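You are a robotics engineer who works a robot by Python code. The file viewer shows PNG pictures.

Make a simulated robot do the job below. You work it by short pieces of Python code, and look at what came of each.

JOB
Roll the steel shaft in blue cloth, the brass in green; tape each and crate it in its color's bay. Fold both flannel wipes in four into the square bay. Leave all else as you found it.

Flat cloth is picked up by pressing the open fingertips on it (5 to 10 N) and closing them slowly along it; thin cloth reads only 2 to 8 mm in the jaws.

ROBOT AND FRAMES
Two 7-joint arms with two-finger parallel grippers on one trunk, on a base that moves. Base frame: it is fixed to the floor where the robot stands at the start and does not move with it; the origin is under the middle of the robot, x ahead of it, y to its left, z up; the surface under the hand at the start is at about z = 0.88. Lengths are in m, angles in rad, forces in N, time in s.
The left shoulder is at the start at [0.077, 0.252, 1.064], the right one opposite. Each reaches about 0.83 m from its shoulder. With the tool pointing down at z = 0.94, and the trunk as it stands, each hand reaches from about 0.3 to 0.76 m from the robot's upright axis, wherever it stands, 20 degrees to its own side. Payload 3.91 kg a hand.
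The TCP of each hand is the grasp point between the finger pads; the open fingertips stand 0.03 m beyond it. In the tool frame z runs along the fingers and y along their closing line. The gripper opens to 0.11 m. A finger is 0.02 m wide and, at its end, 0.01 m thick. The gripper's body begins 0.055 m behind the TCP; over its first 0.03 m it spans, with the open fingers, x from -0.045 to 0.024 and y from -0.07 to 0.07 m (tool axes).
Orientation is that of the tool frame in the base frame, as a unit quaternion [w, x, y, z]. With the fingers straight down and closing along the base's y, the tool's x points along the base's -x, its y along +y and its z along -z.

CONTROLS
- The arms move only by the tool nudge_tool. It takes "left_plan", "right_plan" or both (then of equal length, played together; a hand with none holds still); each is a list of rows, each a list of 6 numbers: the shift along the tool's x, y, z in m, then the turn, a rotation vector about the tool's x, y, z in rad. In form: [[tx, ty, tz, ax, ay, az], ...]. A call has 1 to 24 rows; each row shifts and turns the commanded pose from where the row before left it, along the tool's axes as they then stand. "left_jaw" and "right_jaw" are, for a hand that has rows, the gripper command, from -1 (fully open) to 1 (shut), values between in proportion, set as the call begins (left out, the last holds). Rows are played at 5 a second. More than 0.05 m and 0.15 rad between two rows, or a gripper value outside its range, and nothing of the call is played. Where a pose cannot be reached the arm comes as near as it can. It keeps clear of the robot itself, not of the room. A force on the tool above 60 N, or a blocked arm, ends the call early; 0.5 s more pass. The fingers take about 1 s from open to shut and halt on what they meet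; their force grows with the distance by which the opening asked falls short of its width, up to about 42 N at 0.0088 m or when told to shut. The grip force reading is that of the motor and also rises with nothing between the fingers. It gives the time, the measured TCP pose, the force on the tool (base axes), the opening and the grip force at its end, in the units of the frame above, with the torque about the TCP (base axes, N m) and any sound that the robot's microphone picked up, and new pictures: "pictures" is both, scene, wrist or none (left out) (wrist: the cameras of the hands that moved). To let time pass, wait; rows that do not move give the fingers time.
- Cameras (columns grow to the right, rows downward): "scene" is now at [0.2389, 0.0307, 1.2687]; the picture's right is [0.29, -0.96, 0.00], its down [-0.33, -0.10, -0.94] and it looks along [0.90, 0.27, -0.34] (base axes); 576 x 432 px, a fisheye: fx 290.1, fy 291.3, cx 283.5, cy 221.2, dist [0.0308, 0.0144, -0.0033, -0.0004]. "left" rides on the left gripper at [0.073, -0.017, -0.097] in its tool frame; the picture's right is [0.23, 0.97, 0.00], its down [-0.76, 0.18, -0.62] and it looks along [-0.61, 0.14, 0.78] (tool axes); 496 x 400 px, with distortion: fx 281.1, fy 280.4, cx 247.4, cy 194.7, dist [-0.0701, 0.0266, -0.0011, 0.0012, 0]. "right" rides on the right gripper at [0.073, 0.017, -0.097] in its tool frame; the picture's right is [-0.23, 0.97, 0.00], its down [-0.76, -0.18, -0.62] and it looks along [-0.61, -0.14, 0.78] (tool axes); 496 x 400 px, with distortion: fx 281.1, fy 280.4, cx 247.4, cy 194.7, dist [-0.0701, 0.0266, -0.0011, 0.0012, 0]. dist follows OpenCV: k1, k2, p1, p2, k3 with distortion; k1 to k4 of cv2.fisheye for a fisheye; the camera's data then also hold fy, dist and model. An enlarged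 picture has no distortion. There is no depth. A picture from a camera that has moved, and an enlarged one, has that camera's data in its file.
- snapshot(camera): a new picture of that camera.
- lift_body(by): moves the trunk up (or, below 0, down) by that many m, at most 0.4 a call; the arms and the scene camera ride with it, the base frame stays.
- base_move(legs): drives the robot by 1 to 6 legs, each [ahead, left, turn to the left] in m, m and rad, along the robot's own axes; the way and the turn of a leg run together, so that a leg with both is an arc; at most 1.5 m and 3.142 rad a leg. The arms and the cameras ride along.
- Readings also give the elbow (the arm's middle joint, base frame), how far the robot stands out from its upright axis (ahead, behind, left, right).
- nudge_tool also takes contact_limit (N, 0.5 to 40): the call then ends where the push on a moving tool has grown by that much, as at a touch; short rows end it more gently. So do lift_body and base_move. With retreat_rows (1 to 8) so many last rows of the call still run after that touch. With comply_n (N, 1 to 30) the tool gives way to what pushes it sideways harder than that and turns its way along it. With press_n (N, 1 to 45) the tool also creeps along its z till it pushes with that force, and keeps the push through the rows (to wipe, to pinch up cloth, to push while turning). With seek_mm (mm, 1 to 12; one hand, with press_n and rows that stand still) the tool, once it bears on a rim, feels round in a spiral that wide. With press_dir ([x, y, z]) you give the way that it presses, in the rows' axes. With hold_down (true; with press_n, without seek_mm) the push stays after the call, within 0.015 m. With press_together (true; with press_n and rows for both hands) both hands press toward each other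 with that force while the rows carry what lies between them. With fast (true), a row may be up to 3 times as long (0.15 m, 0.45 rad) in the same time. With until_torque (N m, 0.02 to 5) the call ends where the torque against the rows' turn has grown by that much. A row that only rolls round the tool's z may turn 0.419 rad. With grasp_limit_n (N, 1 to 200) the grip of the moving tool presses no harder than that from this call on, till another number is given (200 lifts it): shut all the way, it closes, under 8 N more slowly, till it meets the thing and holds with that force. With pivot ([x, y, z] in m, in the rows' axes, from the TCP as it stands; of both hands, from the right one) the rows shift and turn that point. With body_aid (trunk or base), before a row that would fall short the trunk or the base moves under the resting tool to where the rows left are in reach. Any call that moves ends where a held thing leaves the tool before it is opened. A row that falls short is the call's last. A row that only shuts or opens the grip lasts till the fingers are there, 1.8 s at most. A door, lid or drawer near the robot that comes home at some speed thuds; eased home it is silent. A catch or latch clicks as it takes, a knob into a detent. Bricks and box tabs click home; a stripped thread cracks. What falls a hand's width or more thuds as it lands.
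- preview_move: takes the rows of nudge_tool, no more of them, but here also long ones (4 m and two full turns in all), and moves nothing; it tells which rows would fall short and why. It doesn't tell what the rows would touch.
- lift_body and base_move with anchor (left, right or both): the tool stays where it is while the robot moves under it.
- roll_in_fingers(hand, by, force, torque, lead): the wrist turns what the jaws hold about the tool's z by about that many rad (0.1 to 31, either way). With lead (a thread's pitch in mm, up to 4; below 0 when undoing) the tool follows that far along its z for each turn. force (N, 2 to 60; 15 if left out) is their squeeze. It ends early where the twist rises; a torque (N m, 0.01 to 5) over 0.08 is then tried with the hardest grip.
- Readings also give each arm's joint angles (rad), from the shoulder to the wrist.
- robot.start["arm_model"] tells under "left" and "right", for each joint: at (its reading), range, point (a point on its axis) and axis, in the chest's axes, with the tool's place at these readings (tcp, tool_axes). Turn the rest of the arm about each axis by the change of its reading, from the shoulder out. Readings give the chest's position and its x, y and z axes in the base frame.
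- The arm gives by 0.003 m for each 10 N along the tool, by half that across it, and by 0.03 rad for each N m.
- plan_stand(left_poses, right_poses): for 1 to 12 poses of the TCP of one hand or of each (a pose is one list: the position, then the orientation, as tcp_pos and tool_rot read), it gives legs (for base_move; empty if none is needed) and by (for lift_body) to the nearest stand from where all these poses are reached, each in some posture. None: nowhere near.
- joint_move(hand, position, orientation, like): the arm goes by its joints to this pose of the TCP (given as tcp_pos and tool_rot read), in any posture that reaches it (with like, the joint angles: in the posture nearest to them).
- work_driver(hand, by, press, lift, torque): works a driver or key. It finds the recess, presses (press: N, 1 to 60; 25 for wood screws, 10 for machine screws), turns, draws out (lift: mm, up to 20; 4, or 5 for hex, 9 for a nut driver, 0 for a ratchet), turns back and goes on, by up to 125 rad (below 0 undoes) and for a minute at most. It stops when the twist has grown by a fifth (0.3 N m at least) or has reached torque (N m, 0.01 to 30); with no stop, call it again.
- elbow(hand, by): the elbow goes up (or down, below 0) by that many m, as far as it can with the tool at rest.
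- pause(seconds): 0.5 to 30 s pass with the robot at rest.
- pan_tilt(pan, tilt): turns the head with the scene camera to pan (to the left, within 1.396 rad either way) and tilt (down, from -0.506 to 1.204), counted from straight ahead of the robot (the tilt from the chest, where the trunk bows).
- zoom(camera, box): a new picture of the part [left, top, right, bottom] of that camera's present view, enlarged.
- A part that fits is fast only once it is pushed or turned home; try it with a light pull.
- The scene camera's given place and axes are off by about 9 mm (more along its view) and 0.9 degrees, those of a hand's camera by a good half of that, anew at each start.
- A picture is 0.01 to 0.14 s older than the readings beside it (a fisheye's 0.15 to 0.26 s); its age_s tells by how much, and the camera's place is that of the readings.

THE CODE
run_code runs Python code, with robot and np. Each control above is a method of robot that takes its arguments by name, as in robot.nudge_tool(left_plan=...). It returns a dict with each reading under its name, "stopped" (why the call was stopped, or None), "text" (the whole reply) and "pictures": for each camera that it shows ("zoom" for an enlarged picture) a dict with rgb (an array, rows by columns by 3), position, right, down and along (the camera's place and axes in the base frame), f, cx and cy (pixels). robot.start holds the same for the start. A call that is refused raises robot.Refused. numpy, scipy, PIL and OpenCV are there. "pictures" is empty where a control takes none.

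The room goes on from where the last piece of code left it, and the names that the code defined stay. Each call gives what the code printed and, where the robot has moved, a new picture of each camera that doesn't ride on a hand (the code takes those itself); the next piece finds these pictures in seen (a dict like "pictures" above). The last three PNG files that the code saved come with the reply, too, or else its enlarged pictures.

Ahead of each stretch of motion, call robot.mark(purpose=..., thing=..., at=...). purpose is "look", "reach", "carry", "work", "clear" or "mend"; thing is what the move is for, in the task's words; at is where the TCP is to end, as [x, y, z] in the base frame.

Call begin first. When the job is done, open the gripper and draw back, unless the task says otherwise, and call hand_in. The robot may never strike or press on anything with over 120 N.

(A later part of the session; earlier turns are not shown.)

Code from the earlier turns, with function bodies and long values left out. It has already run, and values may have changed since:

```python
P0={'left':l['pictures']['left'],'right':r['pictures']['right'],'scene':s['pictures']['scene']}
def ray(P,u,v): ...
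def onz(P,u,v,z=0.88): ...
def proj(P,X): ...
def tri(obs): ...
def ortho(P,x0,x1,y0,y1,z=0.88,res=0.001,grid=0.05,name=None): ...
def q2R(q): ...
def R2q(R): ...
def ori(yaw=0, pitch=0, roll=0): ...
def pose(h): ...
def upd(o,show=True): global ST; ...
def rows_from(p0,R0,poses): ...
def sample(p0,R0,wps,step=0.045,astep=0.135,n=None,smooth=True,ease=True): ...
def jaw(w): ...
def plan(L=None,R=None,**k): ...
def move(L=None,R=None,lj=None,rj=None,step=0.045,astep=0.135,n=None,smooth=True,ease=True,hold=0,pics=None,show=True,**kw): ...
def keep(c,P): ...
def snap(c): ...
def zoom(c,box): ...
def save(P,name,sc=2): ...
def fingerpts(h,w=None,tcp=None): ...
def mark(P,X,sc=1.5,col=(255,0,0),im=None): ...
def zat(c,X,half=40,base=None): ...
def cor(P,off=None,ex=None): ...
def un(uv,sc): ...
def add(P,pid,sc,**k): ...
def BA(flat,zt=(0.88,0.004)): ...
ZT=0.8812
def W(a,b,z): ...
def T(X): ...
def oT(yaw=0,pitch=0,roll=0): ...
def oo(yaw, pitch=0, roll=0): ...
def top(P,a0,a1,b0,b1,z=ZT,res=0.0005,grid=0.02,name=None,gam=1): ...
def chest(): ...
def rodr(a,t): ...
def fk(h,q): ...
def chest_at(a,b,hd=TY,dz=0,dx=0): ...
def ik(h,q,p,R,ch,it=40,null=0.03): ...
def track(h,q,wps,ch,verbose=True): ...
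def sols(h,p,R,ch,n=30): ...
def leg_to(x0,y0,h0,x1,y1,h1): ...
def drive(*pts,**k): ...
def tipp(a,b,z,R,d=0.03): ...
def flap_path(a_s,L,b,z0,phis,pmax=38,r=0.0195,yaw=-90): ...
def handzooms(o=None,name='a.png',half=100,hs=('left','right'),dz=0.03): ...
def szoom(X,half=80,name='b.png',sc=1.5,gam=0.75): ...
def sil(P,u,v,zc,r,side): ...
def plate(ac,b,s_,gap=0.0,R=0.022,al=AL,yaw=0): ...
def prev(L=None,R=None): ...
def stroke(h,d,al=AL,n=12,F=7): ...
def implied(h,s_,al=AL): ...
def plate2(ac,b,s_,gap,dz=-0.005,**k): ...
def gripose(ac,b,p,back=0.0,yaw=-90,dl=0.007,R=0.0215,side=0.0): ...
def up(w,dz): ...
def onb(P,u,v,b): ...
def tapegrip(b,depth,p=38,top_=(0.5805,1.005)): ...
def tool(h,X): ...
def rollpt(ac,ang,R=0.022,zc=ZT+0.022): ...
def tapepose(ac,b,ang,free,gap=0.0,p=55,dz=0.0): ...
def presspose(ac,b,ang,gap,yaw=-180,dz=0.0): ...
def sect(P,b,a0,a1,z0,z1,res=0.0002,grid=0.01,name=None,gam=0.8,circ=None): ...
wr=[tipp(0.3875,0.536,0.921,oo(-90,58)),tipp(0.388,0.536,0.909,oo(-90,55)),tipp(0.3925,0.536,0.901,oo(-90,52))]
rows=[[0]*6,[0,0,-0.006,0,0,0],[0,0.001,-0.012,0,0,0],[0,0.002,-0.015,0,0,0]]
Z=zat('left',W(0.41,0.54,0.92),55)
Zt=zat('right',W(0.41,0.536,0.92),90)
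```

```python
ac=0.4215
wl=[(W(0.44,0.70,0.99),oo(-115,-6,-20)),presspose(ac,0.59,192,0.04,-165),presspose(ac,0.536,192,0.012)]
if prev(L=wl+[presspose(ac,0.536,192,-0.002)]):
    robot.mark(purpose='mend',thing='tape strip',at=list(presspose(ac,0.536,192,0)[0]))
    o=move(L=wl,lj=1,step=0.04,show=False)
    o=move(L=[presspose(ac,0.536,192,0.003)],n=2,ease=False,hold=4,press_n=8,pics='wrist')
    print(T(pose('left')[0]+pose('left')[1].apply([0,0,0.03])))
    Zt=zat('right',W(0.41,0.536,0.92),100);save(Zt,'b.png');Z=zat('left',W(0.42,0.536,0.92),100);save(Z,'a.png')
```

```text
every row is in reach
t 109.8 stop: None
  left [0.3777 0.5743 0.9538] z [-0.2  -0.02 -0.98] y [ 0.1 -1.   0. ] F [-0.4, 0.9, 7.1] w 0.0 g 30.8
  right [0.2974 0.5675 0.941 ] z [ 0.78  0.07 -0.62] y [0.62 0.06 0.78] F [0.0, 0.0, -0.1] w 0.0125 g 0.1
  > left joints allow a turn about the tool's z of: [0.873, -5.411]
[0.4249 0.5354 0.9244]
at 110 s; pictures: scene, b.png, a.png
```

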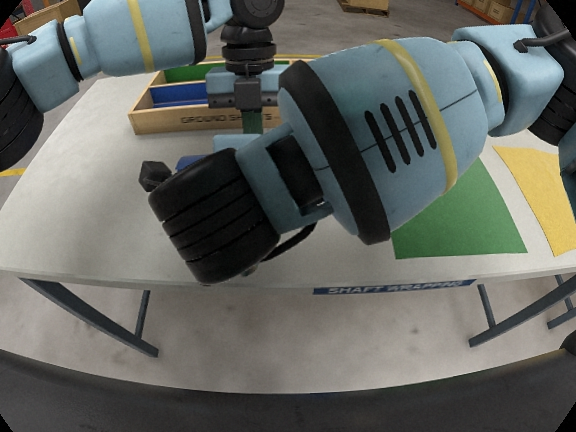

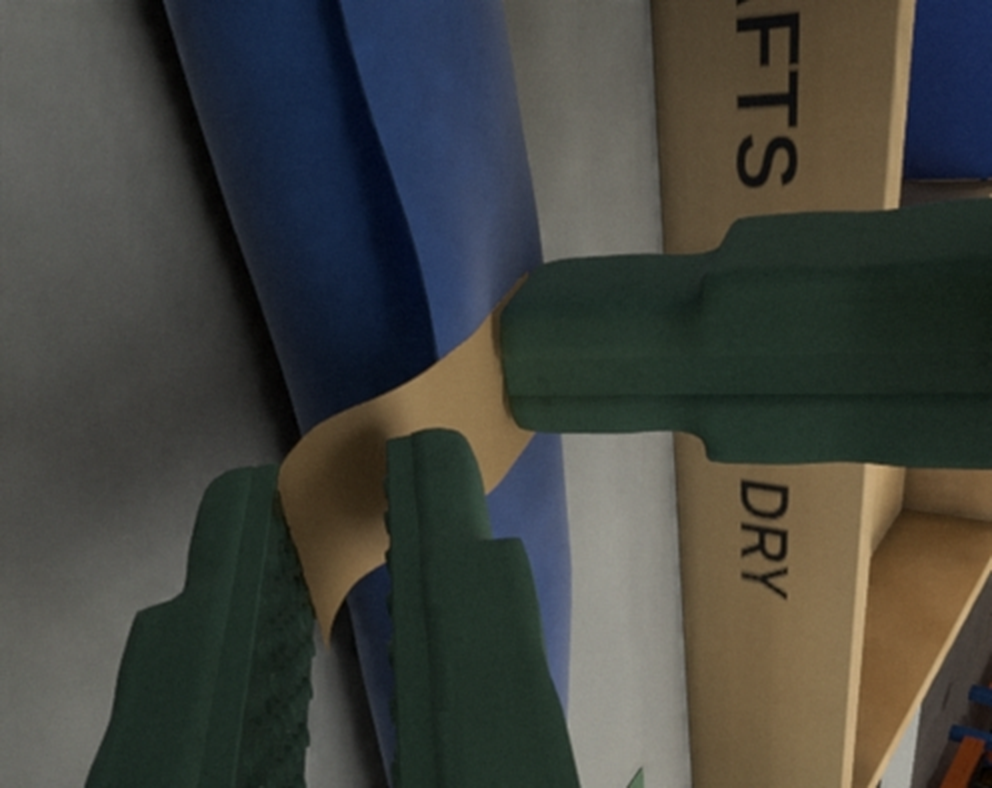

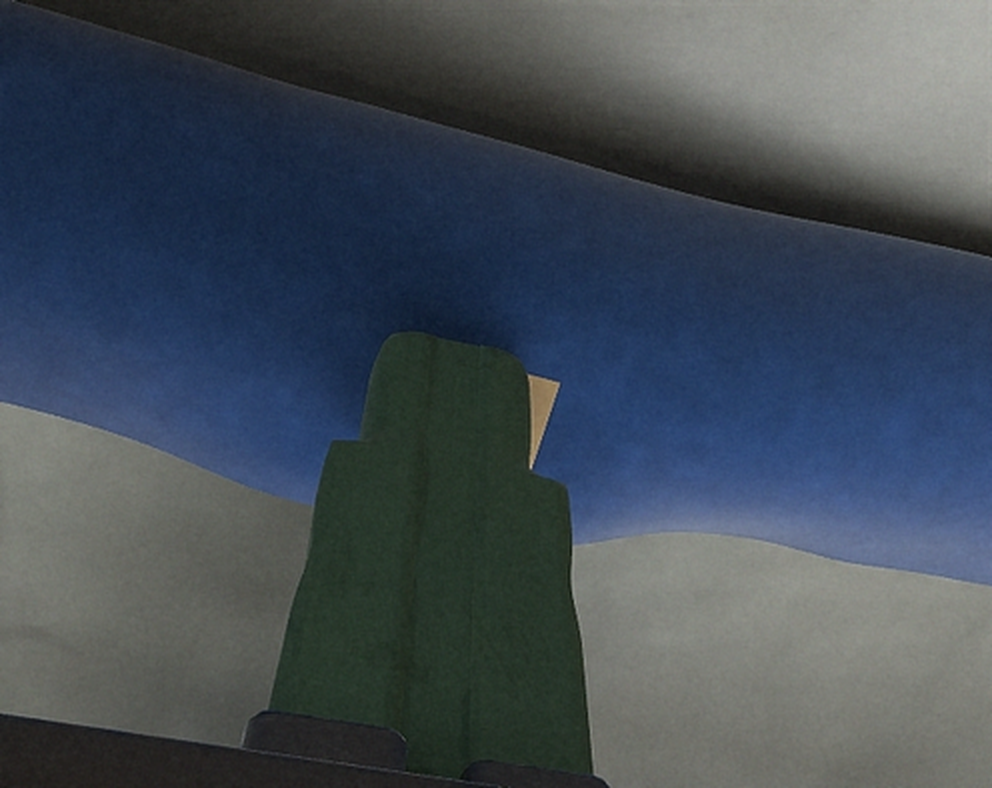

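```python
p0=T(pose('right')[0]+pose('right')[1].apply([0,0,0.03]));print(p0)
wr=[tipp(p0[0]-0.002,0.536,p0[2]-0.010,oo(-90,52)),tipp(p0[0]-0.014,0.536,p0[2]-0.015,oo(-90,52))]
robot.mark(purpose='clear',thing='tape strip',at=list(wr[-1][0]))
o=move(R=wr,rj=jaw(0.024),step=0.005,contact_limit=8,pics='wrist')
Zt=zat('right',W(0.40,0.536,0.92),100);save(Zt,'b.png');Z=zat('left',W(0.42,0.536,0.92),100);save(Z,'a.png')
```

```text
[0.3739 0.5363 0.9224]
t 111.4 stop: None
  left [0.3776 0.5741 0.9537] z [-0.2  -0.02 -0.98] y [ 0.1 -1.   0. ] F [-0.2, 0.7, 6.8] w 0.0 g 30.7
  right [0.2833 0.5652 0.9267] z [ 0.79  0.08 -0.61] y [0.61 0.06 0.79] F [0.1, 0.2, -0.1] w 0.0243 g 0.1
  > right joints allow a turn about the tool's z of: [2.793, -2.094]
at 111 s; pictures: scene, b.png, a.png
```

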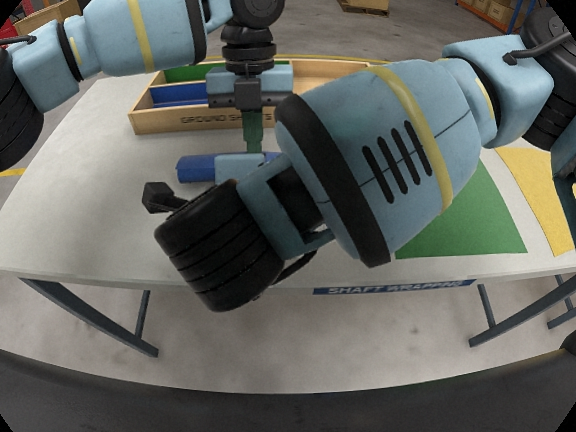

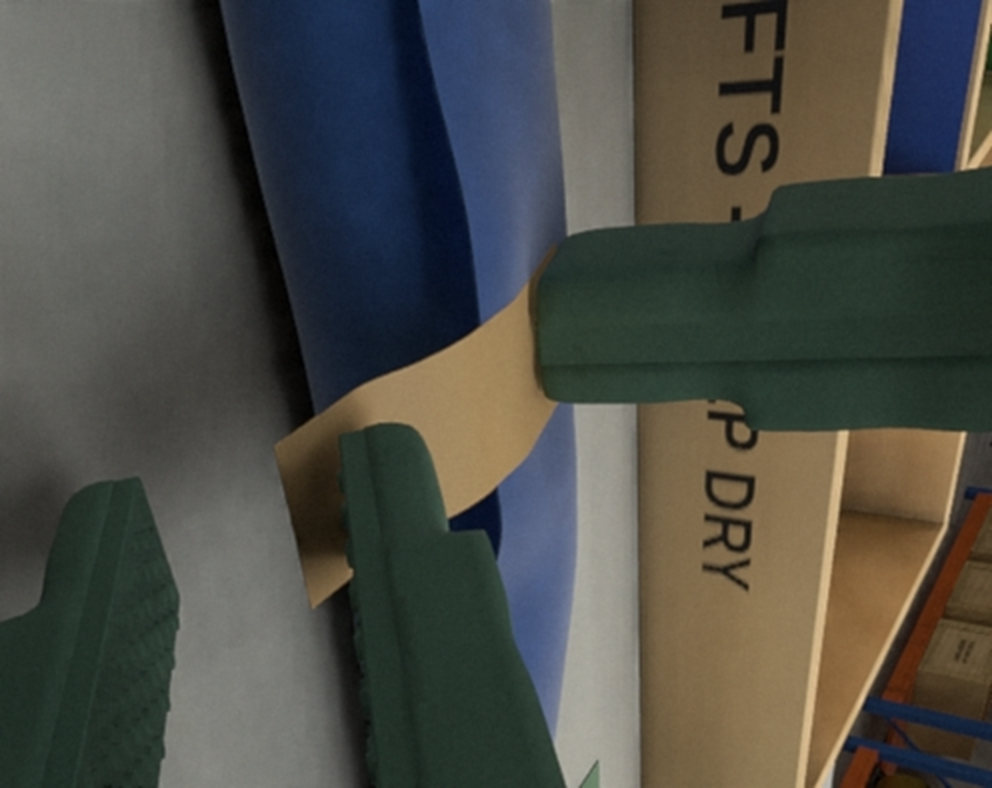

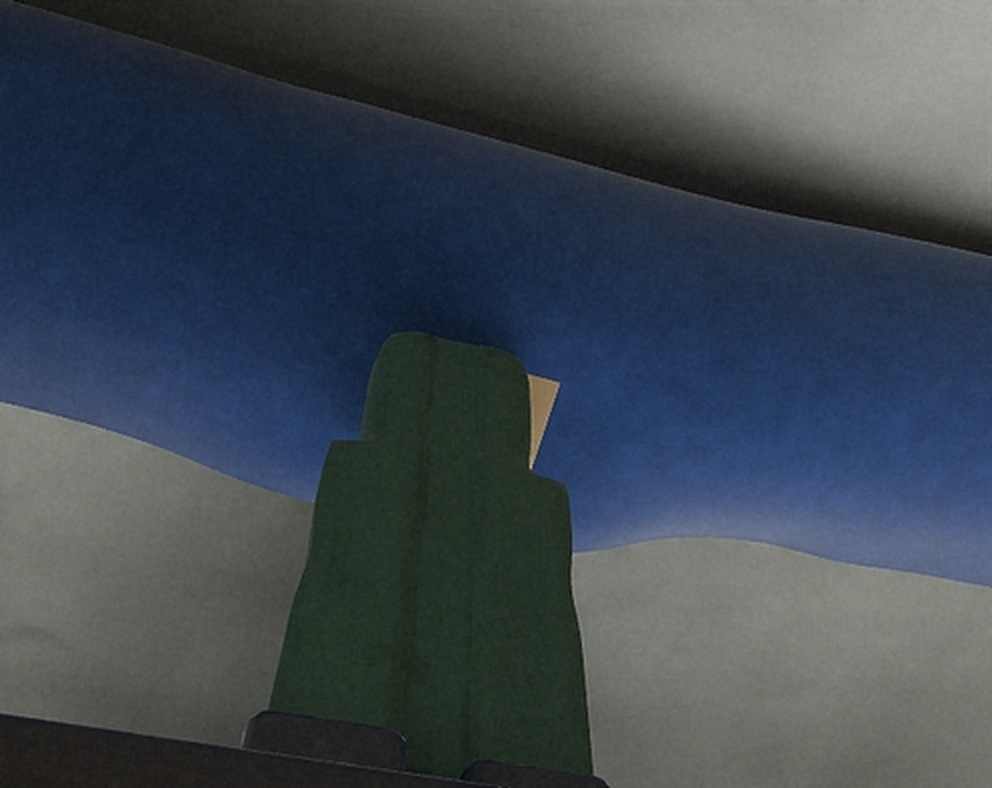

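```python
pr,Rr=pose('right')
wr=[(pr+Rr.apply([0,0.004,-0.022]),Rr),(W(0.335,0.535,0.975),oo(-135,58)),(W(0.375,0.535,0.965),oo(-175,66)),plate2(0.421,0.535,0.003,0.012)]
wl=[presspose(ac,0.536,192,0.012),presspose(ac,0.58,192,0.045,-165),(W(0.44,0.69,0.99),oo(-115,-5,-22)),(W(0.43,0.77,0.965),oo(-90,0,-35))]
if prev(L=wl,R=wr):
    robot.mark(purpose='reach',thing='tape strip',at=list(wr[-1][0]))
    o=move(L=wl[:2],R=wr[:1],step=0.025,show=False)
    o=move(L=wl[2:],R=wr[1:],lj=jaw(0.06),rj=1,step=0.04,pics='wrist')
    Z=zat('left',W(0.41,0.54,0.92),60);sect(Z,0.536,0.35,0.49,0.875,0.98,res=0.00015,name='a.png',circ=(0.421,ZT+0.022,0.022))
    Zt=zat('right',W(0.42,0.536,0.92),100);save(Zt,'b.png')
```

```text
every row is in reach
t 116.0 stop: None
  left [0.3541 0.8072 0.966 ] z [ 0.06 -0.57 -0.82] y [1.   0.09 0.01] F [-0.3, -0.2, 0.0] w 0.0602 g 0.0
  right [0.3594 0.5714 0.9481] z [ 0.92  0.09 -0.37] y [ 0.09 -1.   -0.  ] F [-0.4, -0.3, 0.1] w 0.0 g 29.4
  > left joints allow a turn about the tool's z of: [1.92, -4.363]
  > right joints allow a turn about the tool's z of: [1.222, -1.745]
at 116 s; pictures: scene, a.png, b.png
```

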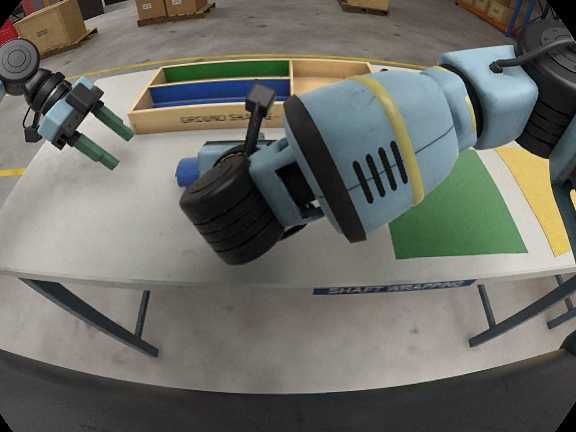

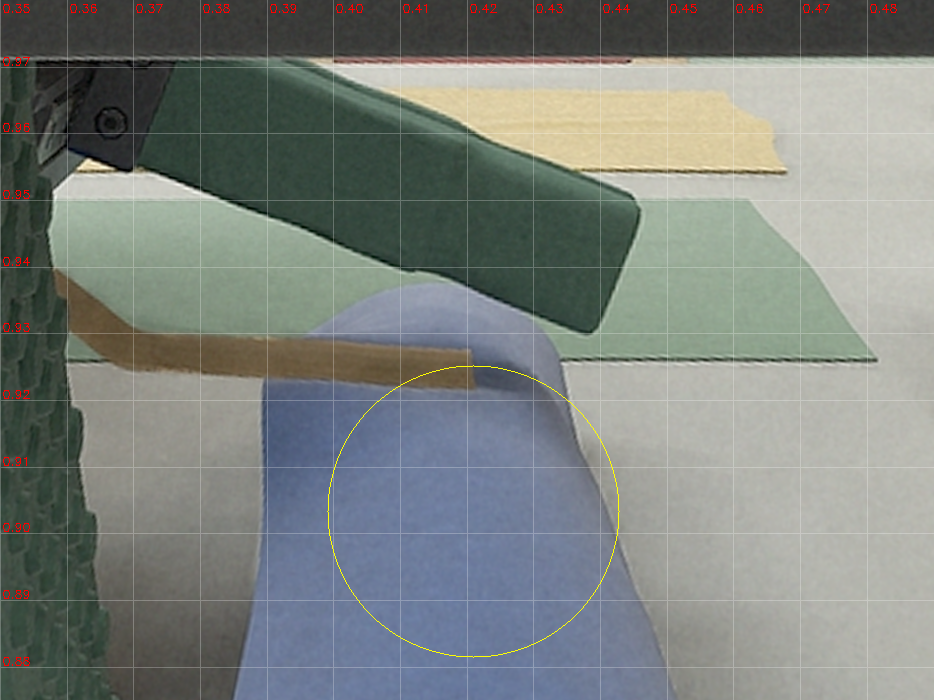

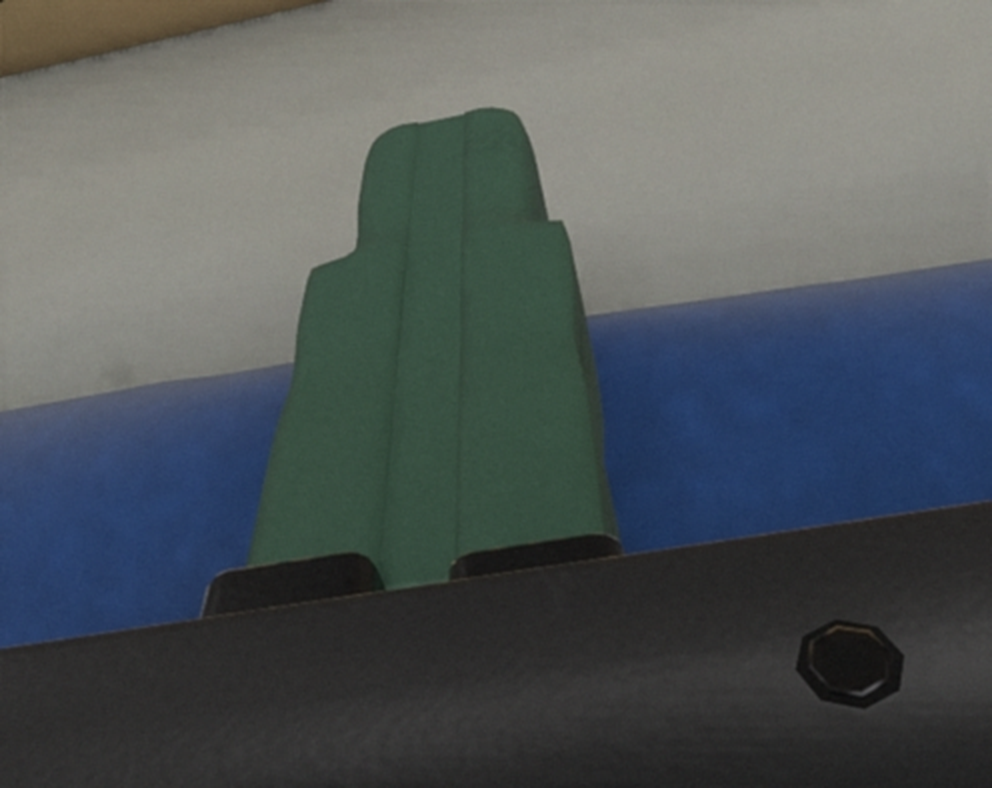

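```python
robot.mark(purpose='work',thing='tape strip',at=list(plate2(0.464,0.535,0.05,0)[0]))
o=move(R=[plate2(0.415,0.535,0.002,0.001)],n=3,ease=False,hold=3,press_n=12,press_dir=[-1,0,0]);implied('right',0.002)
if o['right_wrist_force'][2]>6:
    o=stroke('right',0.049,n=14,F=12);implied('right',0.051)
Z=zat('left',W(0.46,0.54,0.92),60);sect(Z,0.536,0.40,0.56,0.875,0.98,res=0.00015,name='a.png',circ=(0.464,ZT+0.022,0.022))
```

```text
t 117.5 stop: None
  left [0.3537 0.8069 0.966 ] z [ 0.06 -0.57 -0.82] y [1.   0.09 0.01] F [-0.4, 0.0, -0.1] w 0.0602 g 0.0
  right [0.346  0.5706 0.9375] z [ 0.93  0.09 -0.36] y [ 0.09 -1.   -0.01] F [1.6, 0.0, 13.1] w 0.0 g 29.0
  > right joints allow a turn about the tool's z of: [1.222, -1.745]
implied roll centre a 0.4145 R 0.0192
t 120.8 stop: None
  left [0.3538 0.8068 0.9663] z [ 0.06 -0.57 -0.82] y [1.   0.09 0.01] F [-0.5, -0.6, -0.3] w 0.0602 g 0.0
  right [0.4408 0.5791 0.9194] z [ 0.92  0.09 -0.38] y [ 0.09 -1.   -0.01] F [3.3, -2.1, 14.0] w 0.0 g 29.1
  > right joints allow a turn about the tool's z of: [1.222, -1.745]
implied roll centre a 0.4639 R 0.0191
at 121 s; pictures: scene, a.png
```

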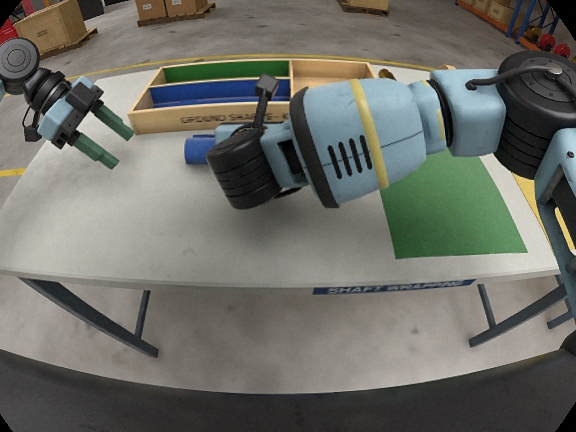

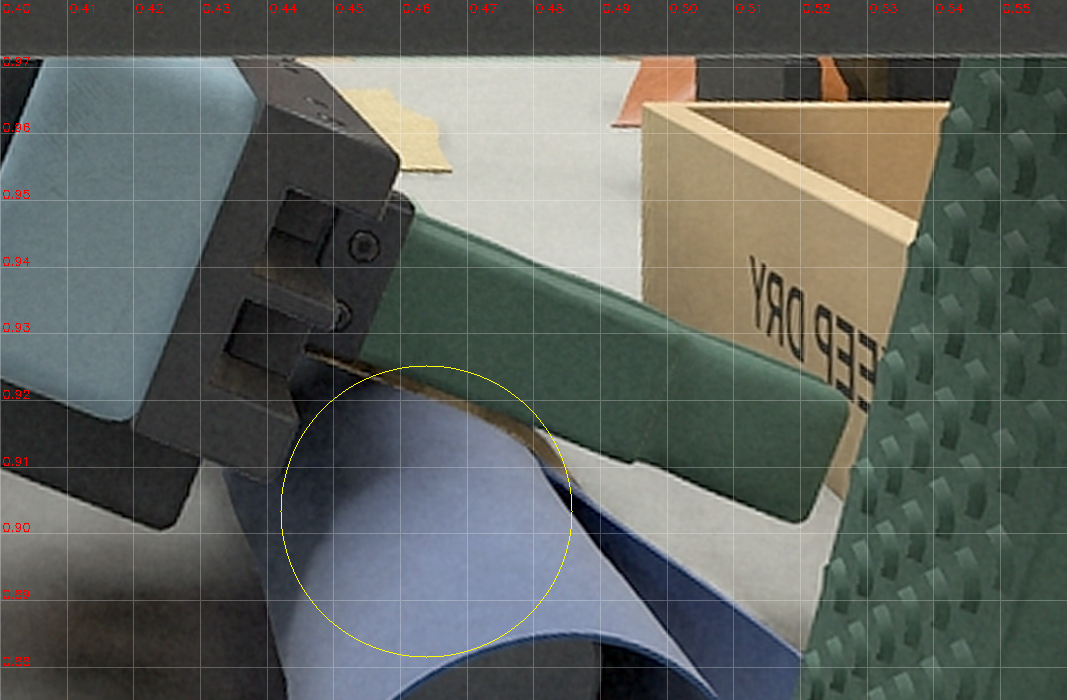

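```python
o=move(R=[plate2(0.463,0.535,0.049,0.010),plate2(0.463,0.535,0.025,0.013),plate2(0.462,0.535,0.005,0.008)],step=0.02,show=False)
Z=zat('left',W(0.46,0.57,0.91),75);sect(Z,0.536,0.40,0.56,0.85,0.97,res=0.00015,name='a.png',circ=(0.464,ZT+0.022,0.022))
Zt=zat('right',W(0.47,0.536,0.92),150);save(Zt,'b.png')
```

```text
at 123 s; pictures: scene, a.png, b.png
```

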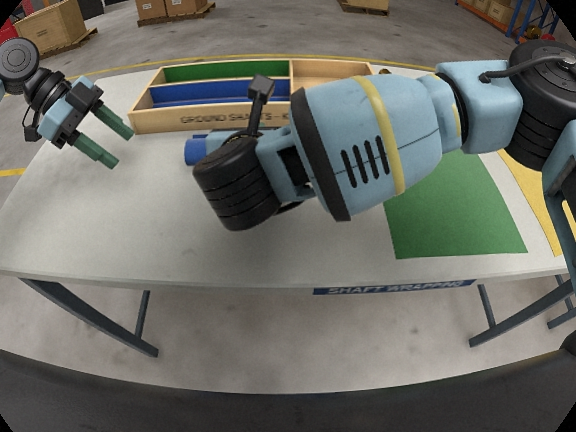

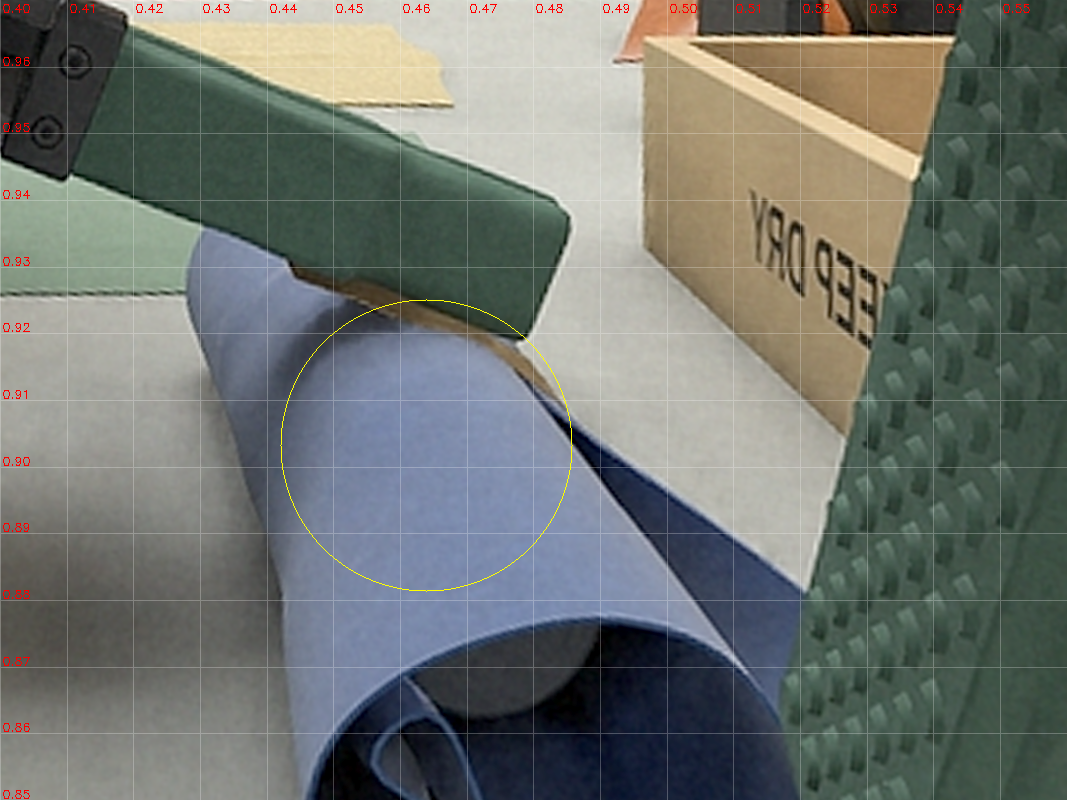

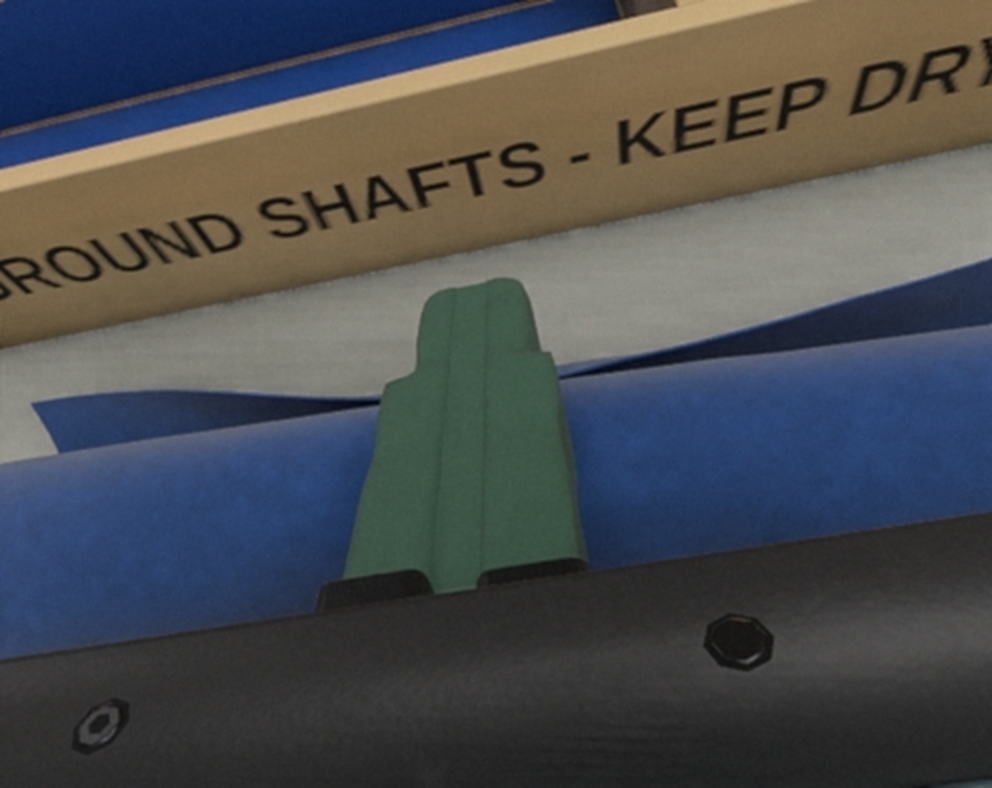

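```python
robot.mark(purpose='work',thing='tape strip',at=list(plate2(0.492,0.535,0.033,0)[0]))
o=move(R=[plate2(0.460,0.535,0.002,0.001)],n=2,ease=False,hold=2,press_n=12,press_dir=[-1,0,0]);implied('right',0.002)
if o['right_wrist_force'][2]>6:
    o=stroke('right',0.032,n=10,F=12);implied('right',0.034)
Z=zat('left',W(0.49,0.57,0.91),75);sect(Z,0.536,0.42,0.58,0.85,0.97,res=0.00015,name='a.png',circ=(0.492,ZT+0.022,0.022))
```

```text
t 123.8 stop: None
  left [0.3538 0.8069 0.966 ] z [ 0.06 -0.57 -0.82] y [1.   0.09 0.01] F [-0.6, -0.1, 0.0] w 0.0602 g 0.1
  right [0.3911 0.5755 0.937 ] z [ 0.93  0.08 -0.36] y [ 0.09 -1.   -0.01] F [1.9, -0.1, 10.9] w 0.0 g 28.5
  > right joints allow a turn about the tool's z of: [1.222, -1.92]
implied roll centre a 0.4599 R 0.0189
t 126.4 stop: None
  left [0.3536 0.807  0.9663] z [ 0.06 -0.57 -0.82] y [1.   0.09 0.01] F [-0.5, -0.1, -0.2] w 0.0602 g 0.1
  right [0.4529 0.5804 0.9256] z [ 0.93  0.09 -0.37] y [ 0.09 -1.   -0.  ] F [2.9, -0.4, 14.7] w 0.0 g 29.5
  > right joints allow a turn about the tool's z of: [1.222, -1.92]
implied roll centre a 0.4919 R 0.0190
at 127 s; pictures: scene, a.png
```

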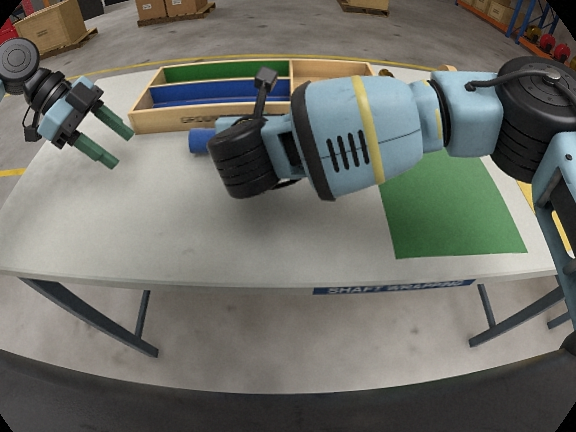

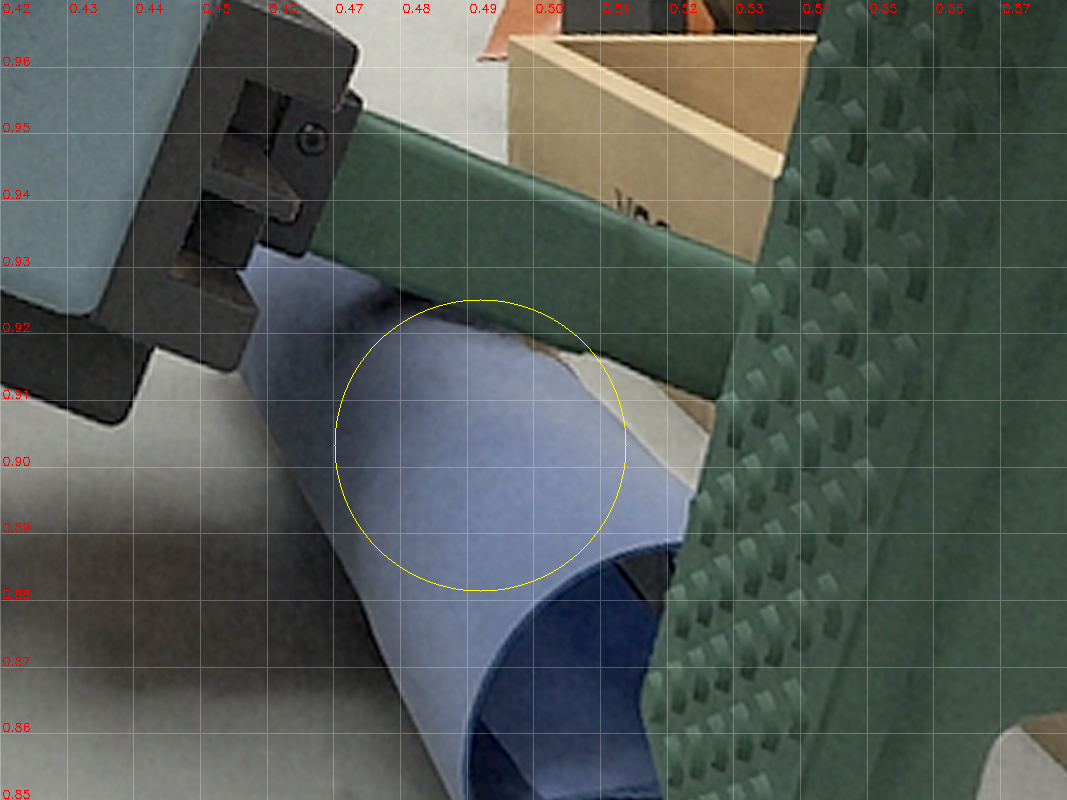

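```python
top(P0['left'],0.52,0.80,0.26,0.84,z=0.9335,res=0.0005,name='a.png')
for p in(0,8,14):
    print(p,end=' ');prev(L=[gripose(0.49,0.536,10,0.05),up(gripose(0.607,0.65,p),0.07),up(gripose(0.607,0.65,p),0.008)])
def shaftgrip(a,b,p,back=0,dl=0.009,yaw=-180):
    Q=oo(yaw,p);z=Q.apply([0,0,1]);return (W(a,b,ZT+0.019)-(0.03-dl+back)*z,Q)
for p in(30,36,42):
    print(p,end=' ');prev(R=[(W(0.5,0.35,1.02),oo(-180,50)),up(shaftgrip(0.722,0.231,p),0.06),shaftgrip(0.722,0.231,p)])
```

```text
0 left hand would fall short: row 2, 3 (row 2: the arm is stretched; short by 0.042 m and 0.035 rad; no clear posture reaches the last pose from here; it does with the base 0.1 m ahead and 0.0 to the left; it does with the tool turned by [0.052, -0.524, 0.0] rad about the base axes; with body_aid the robot looks for a place from which the rows are in reach)
8 left hand would fall short: row 2 (row 2: the arm is stretched; short by 0.006 m and 0.0 rad; another posture of the arm reaches the last pose; with body_aid the robot looks for a place from which the rows are in reach)
14 every row is in reach
30 right hand would fall short: row 2, 3 (row 2: the arm is stretched; short by 0.022 m and 0.035 rad; no clear posture reaches the last pose from here; it does with the base 0.1 m ahead and 0.0 to the left; it does with the tool turned by [0.052, -0.524, 0.0] rad about the base axes; with body_aid the robot looks for a place from which the rows are in reach)
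36 right hand would fall short: row 2, 3 (row 2: the arm is stretched; short by 0.006 m and 0.0 rad; another posture of the arm reaches the last pose; with body_aid the robot looks for a place from which the rows are in reach)
42 every row is in reach
at 127 s; pictures: scene, a.png
```

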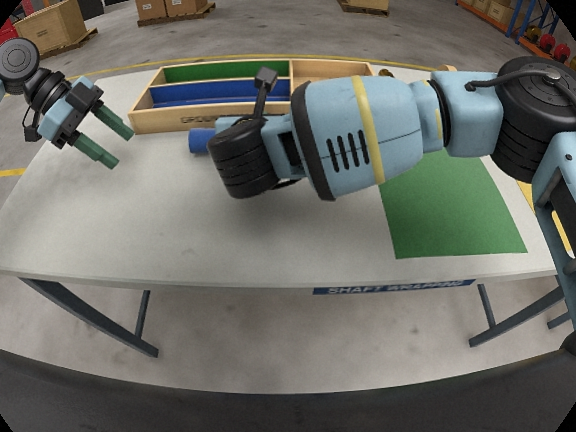

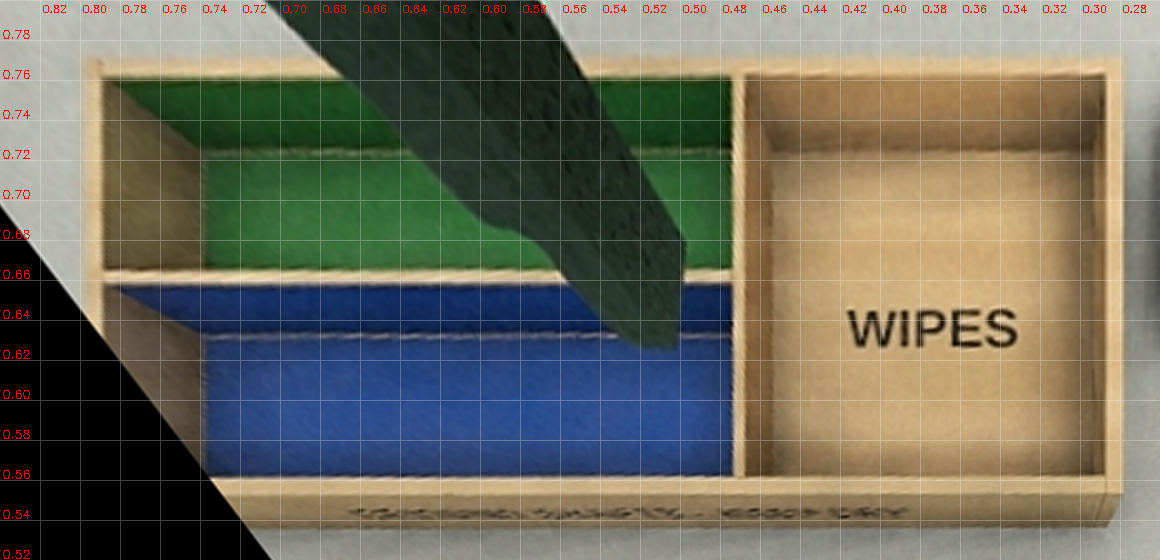

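```python
wr=[plate2(0.49,0.535,0.03,0.016),(W(0.48,0.45,0.99),oo(-180,60)),(W(0.53,0.30,1.04),oo(-180,35)),(W(0.56,0.235,1.05),oo(-180,25))]
wl=[(W(0.44,0.74,0.98),oo(-90,4,-28)),(W(0.46,0.62,0.99),oo(-90,12,-6)),gripose(0.488,0.536,15,0.04)]
if prev(L=wl,R=wr):
    robot.mark(purpose='reach',thing='taped blue roll',at=list(gripose(0.488,0.536,15)[0]))
    o=move(R=wr[:1],show=False,n=1)
    o=move(L=wl,R=wr[1:],lj=jaw(0.058),rj=jaw(0.06),pics='wrist',step=0.04)
    save(o['pictures']['left'],'a.png');Z=szoom(W(0.49,0.535,0.91),80)
    top(o['pictures']['left'],0.42,0.58,0.46,0.68,z=ZT+0.0215,res=0.0003,grid=0.01,name='c.png')
```

```text
every row is in reach
t 130.3 stop: None
  left [0.4184 0.5787 0.9638] z [ 0.25  0.02 -0.97] y [0.96 0.09 0.25] F [-0.1, -0.2, 0.3] w 0.0571 g 0.1
  right [0.5348 0.2876 1.0489] z [ 0.42  0.05 -0.91] y [ 0.1  -0.99 -0.01] F [-0.1, -0.1, -0.2] w 0.0595 g 0.1
  > left joints allow a turn about the tool's z of: [2.443, -3.665]
  > right joints allow a turn about the tool's z of: [2.269, -3.491]
at 130 s; pictures: scene, a.png, b.png, c.png
```

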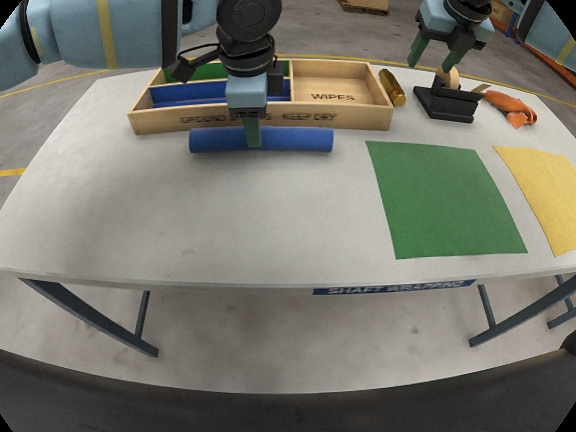

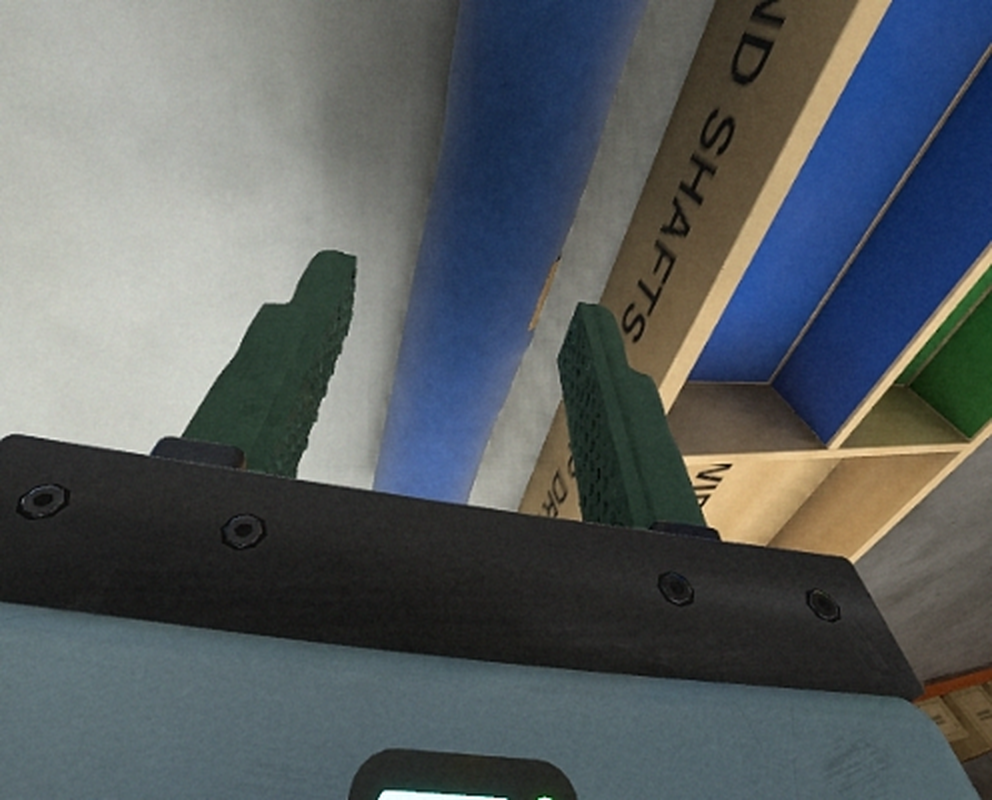

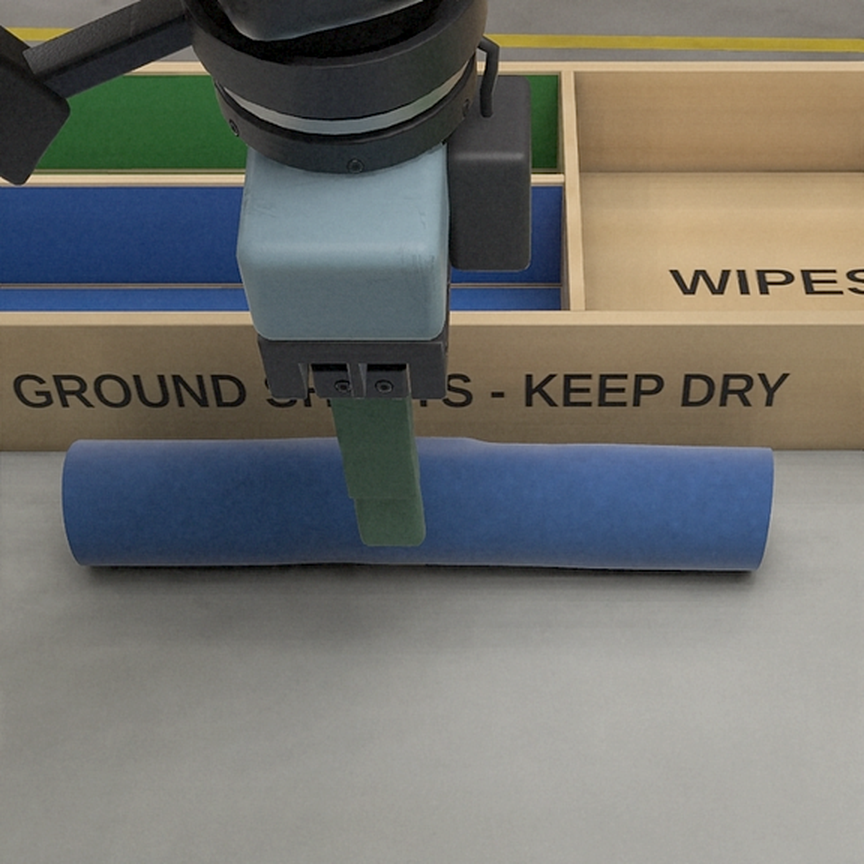

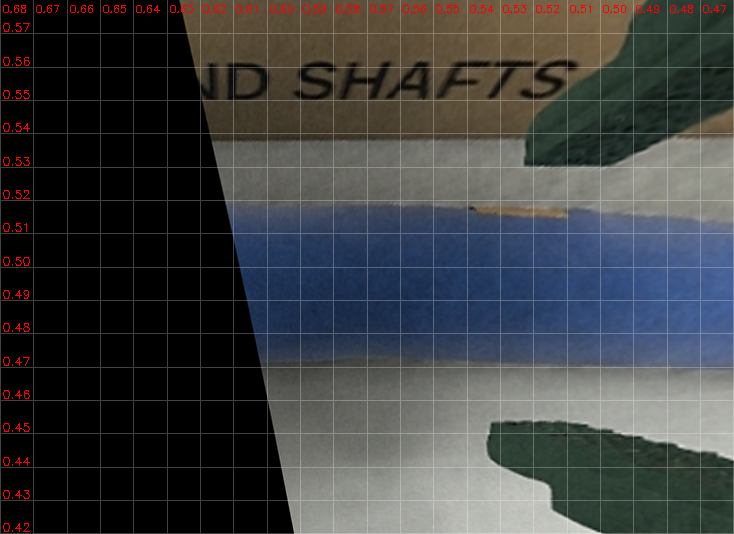

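```python
g=gripose(0.4945,0.536,13,dl=0.010)
o=move(L=[gripose(0.4945,0.536,13,0.028,dl=0.010),g],step=0.012,contact_limit=6,show=False)
print(o['stopped'])
if not o['stopped']:
    o=upd(robot.nudge_tool(left_plan=[[0]*6],left_jaw=1))
    if o['left_gripper_width']>0.036:
        wl=[up(gripose(0.492,0.54,10,dl=0.010),0.035),up(gripose(0.505,0.585,5,dl=0.010),0.07),up(gripose(0.522,0.635,0,dl=0.010),0.075)]
        robot.mark(purpose='carry',thing='taped blue roll',at=list(up(gripose(0.608,0.635,0,dl=0.010),0.008)[0]))
        o=move(L=wl,step=0.03,pics='wrist');save(o['pictures']['left'],'a.png');Z=szoom(W(0.52,0.635,0.97),85)
```

```text
None
t 133.4 stop: None
  left [0.4368 0.5811 0.9229] z [ 0.22  0.02 -0.97] y [0.97 0.09 0.22] F [-0.4, 0.0, 0.3] w 0.0414 g 42.0
  right [0.5349 0.2872 1.0489] z [ 0.42  0.05 -0.91] y [ 0.1  -0.99 -0.01] F [0.0, 0.0, 0.1] w 0.0595 g 0.1
  > left joints allow a turn about the tool's z of: [2.443, -3.665]
t 135.2 stop: None
  left [0.4585 0.6822 0.9987] z [ 0.  0. -1.] y [1.  0.1 0. ] F [-0.3, 0.0, -10.7] w 0.041 g 39.5
  right [0.5356 0.2874 1.0486] z [ 0.42  0.05 -0.91] y [ 0.1  -0.99 -0.01] F [-0.3, -0.4, -0.2] w 0.0595 g 0.1
  > left joints allow a turn about the tool's z of: [2.094, -4.014]
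at 135 s; pictures: scene, a.png, b.png
```

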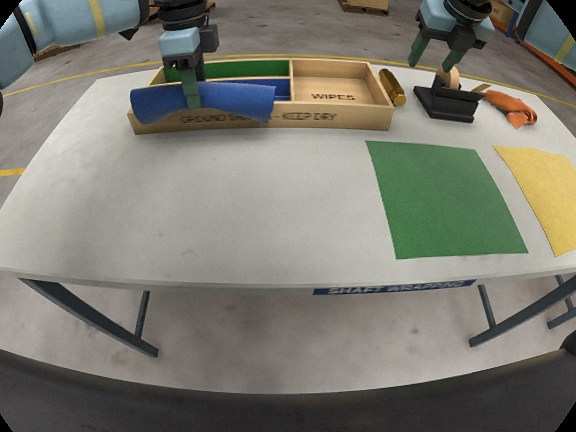

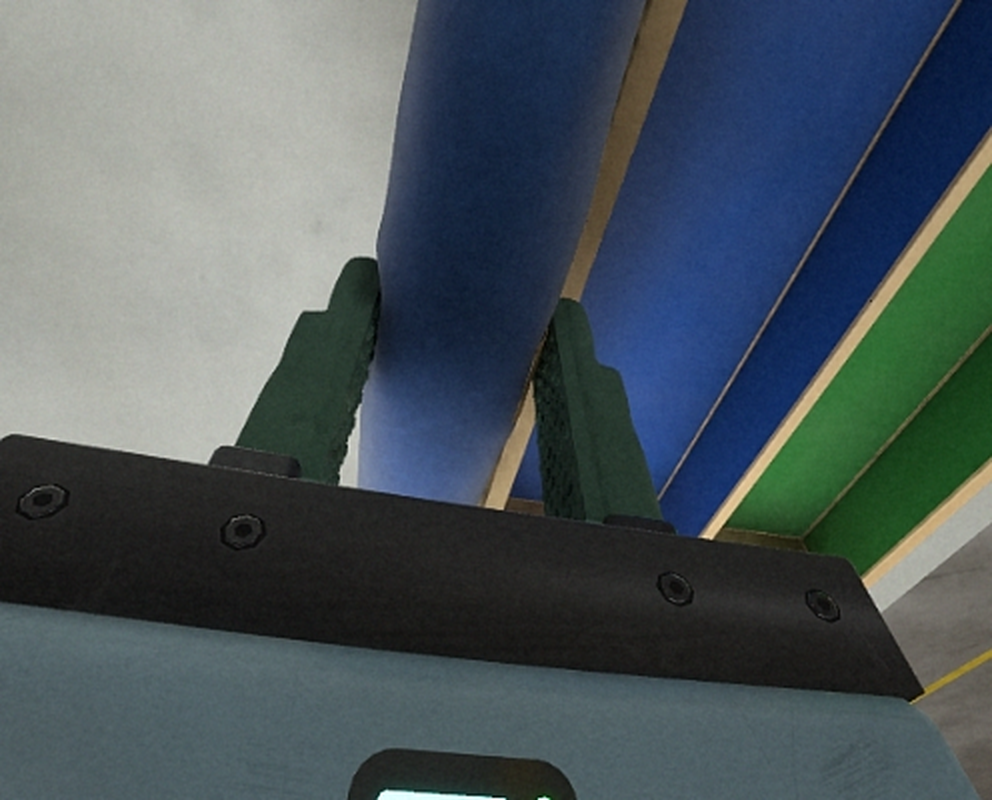

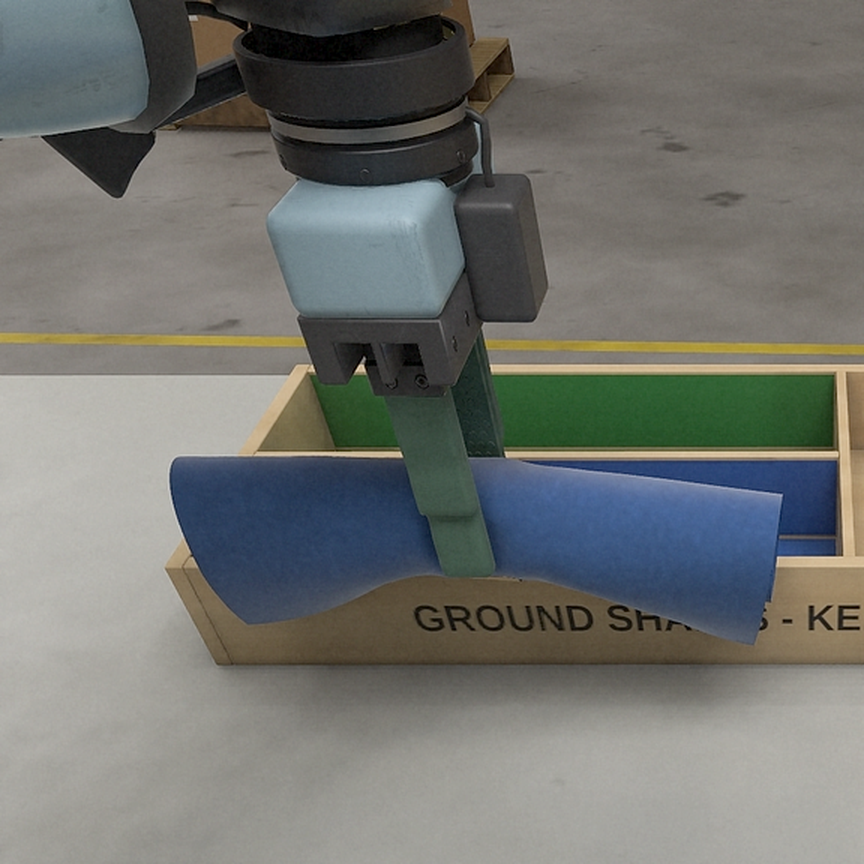

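```python
o=move(L=[up(gripose(0.535,0.635,0,dl=0.010),0.10)],step=0.02,show=False)
o=drive((-0.04,0.50))
print(T(pose('left')[0]),T(pose('right')[0]))
S=o['pictures']['scene'];top(S,0.52,0.80,0.26,0.84,z=0.9335,res=0.0005,name='a.png');B=snap('left');top(B,0.52,0.80,0.42,0.84,z=0.9335,res=0.0005,name='b.png');save(snap('right'),'c.png')
```

```text
t 137.9 stop: None
  left [0.5594 0.686  1.0234] z [ 0. -0. -1.] y [1.   0.09 0.  ] F [-0.3, -0.1, -10.5] w 0.041 g 39.8
  right [0.6206 0.2895 1.0486] z [ 0.42  0.04 -0.91] y [ 0.09 -1.   -0.01] F [-0.4, 0.2, 0.1] w 0.0595 g 0.0
base [-0.0328  0.4972  0.    ] 5.328507494716656
[0.6226 0.6292 1.0234] [0.6455 0.2287 1.0486]
at 138 s; pictures: scene, a.png, b.png, c.png
```

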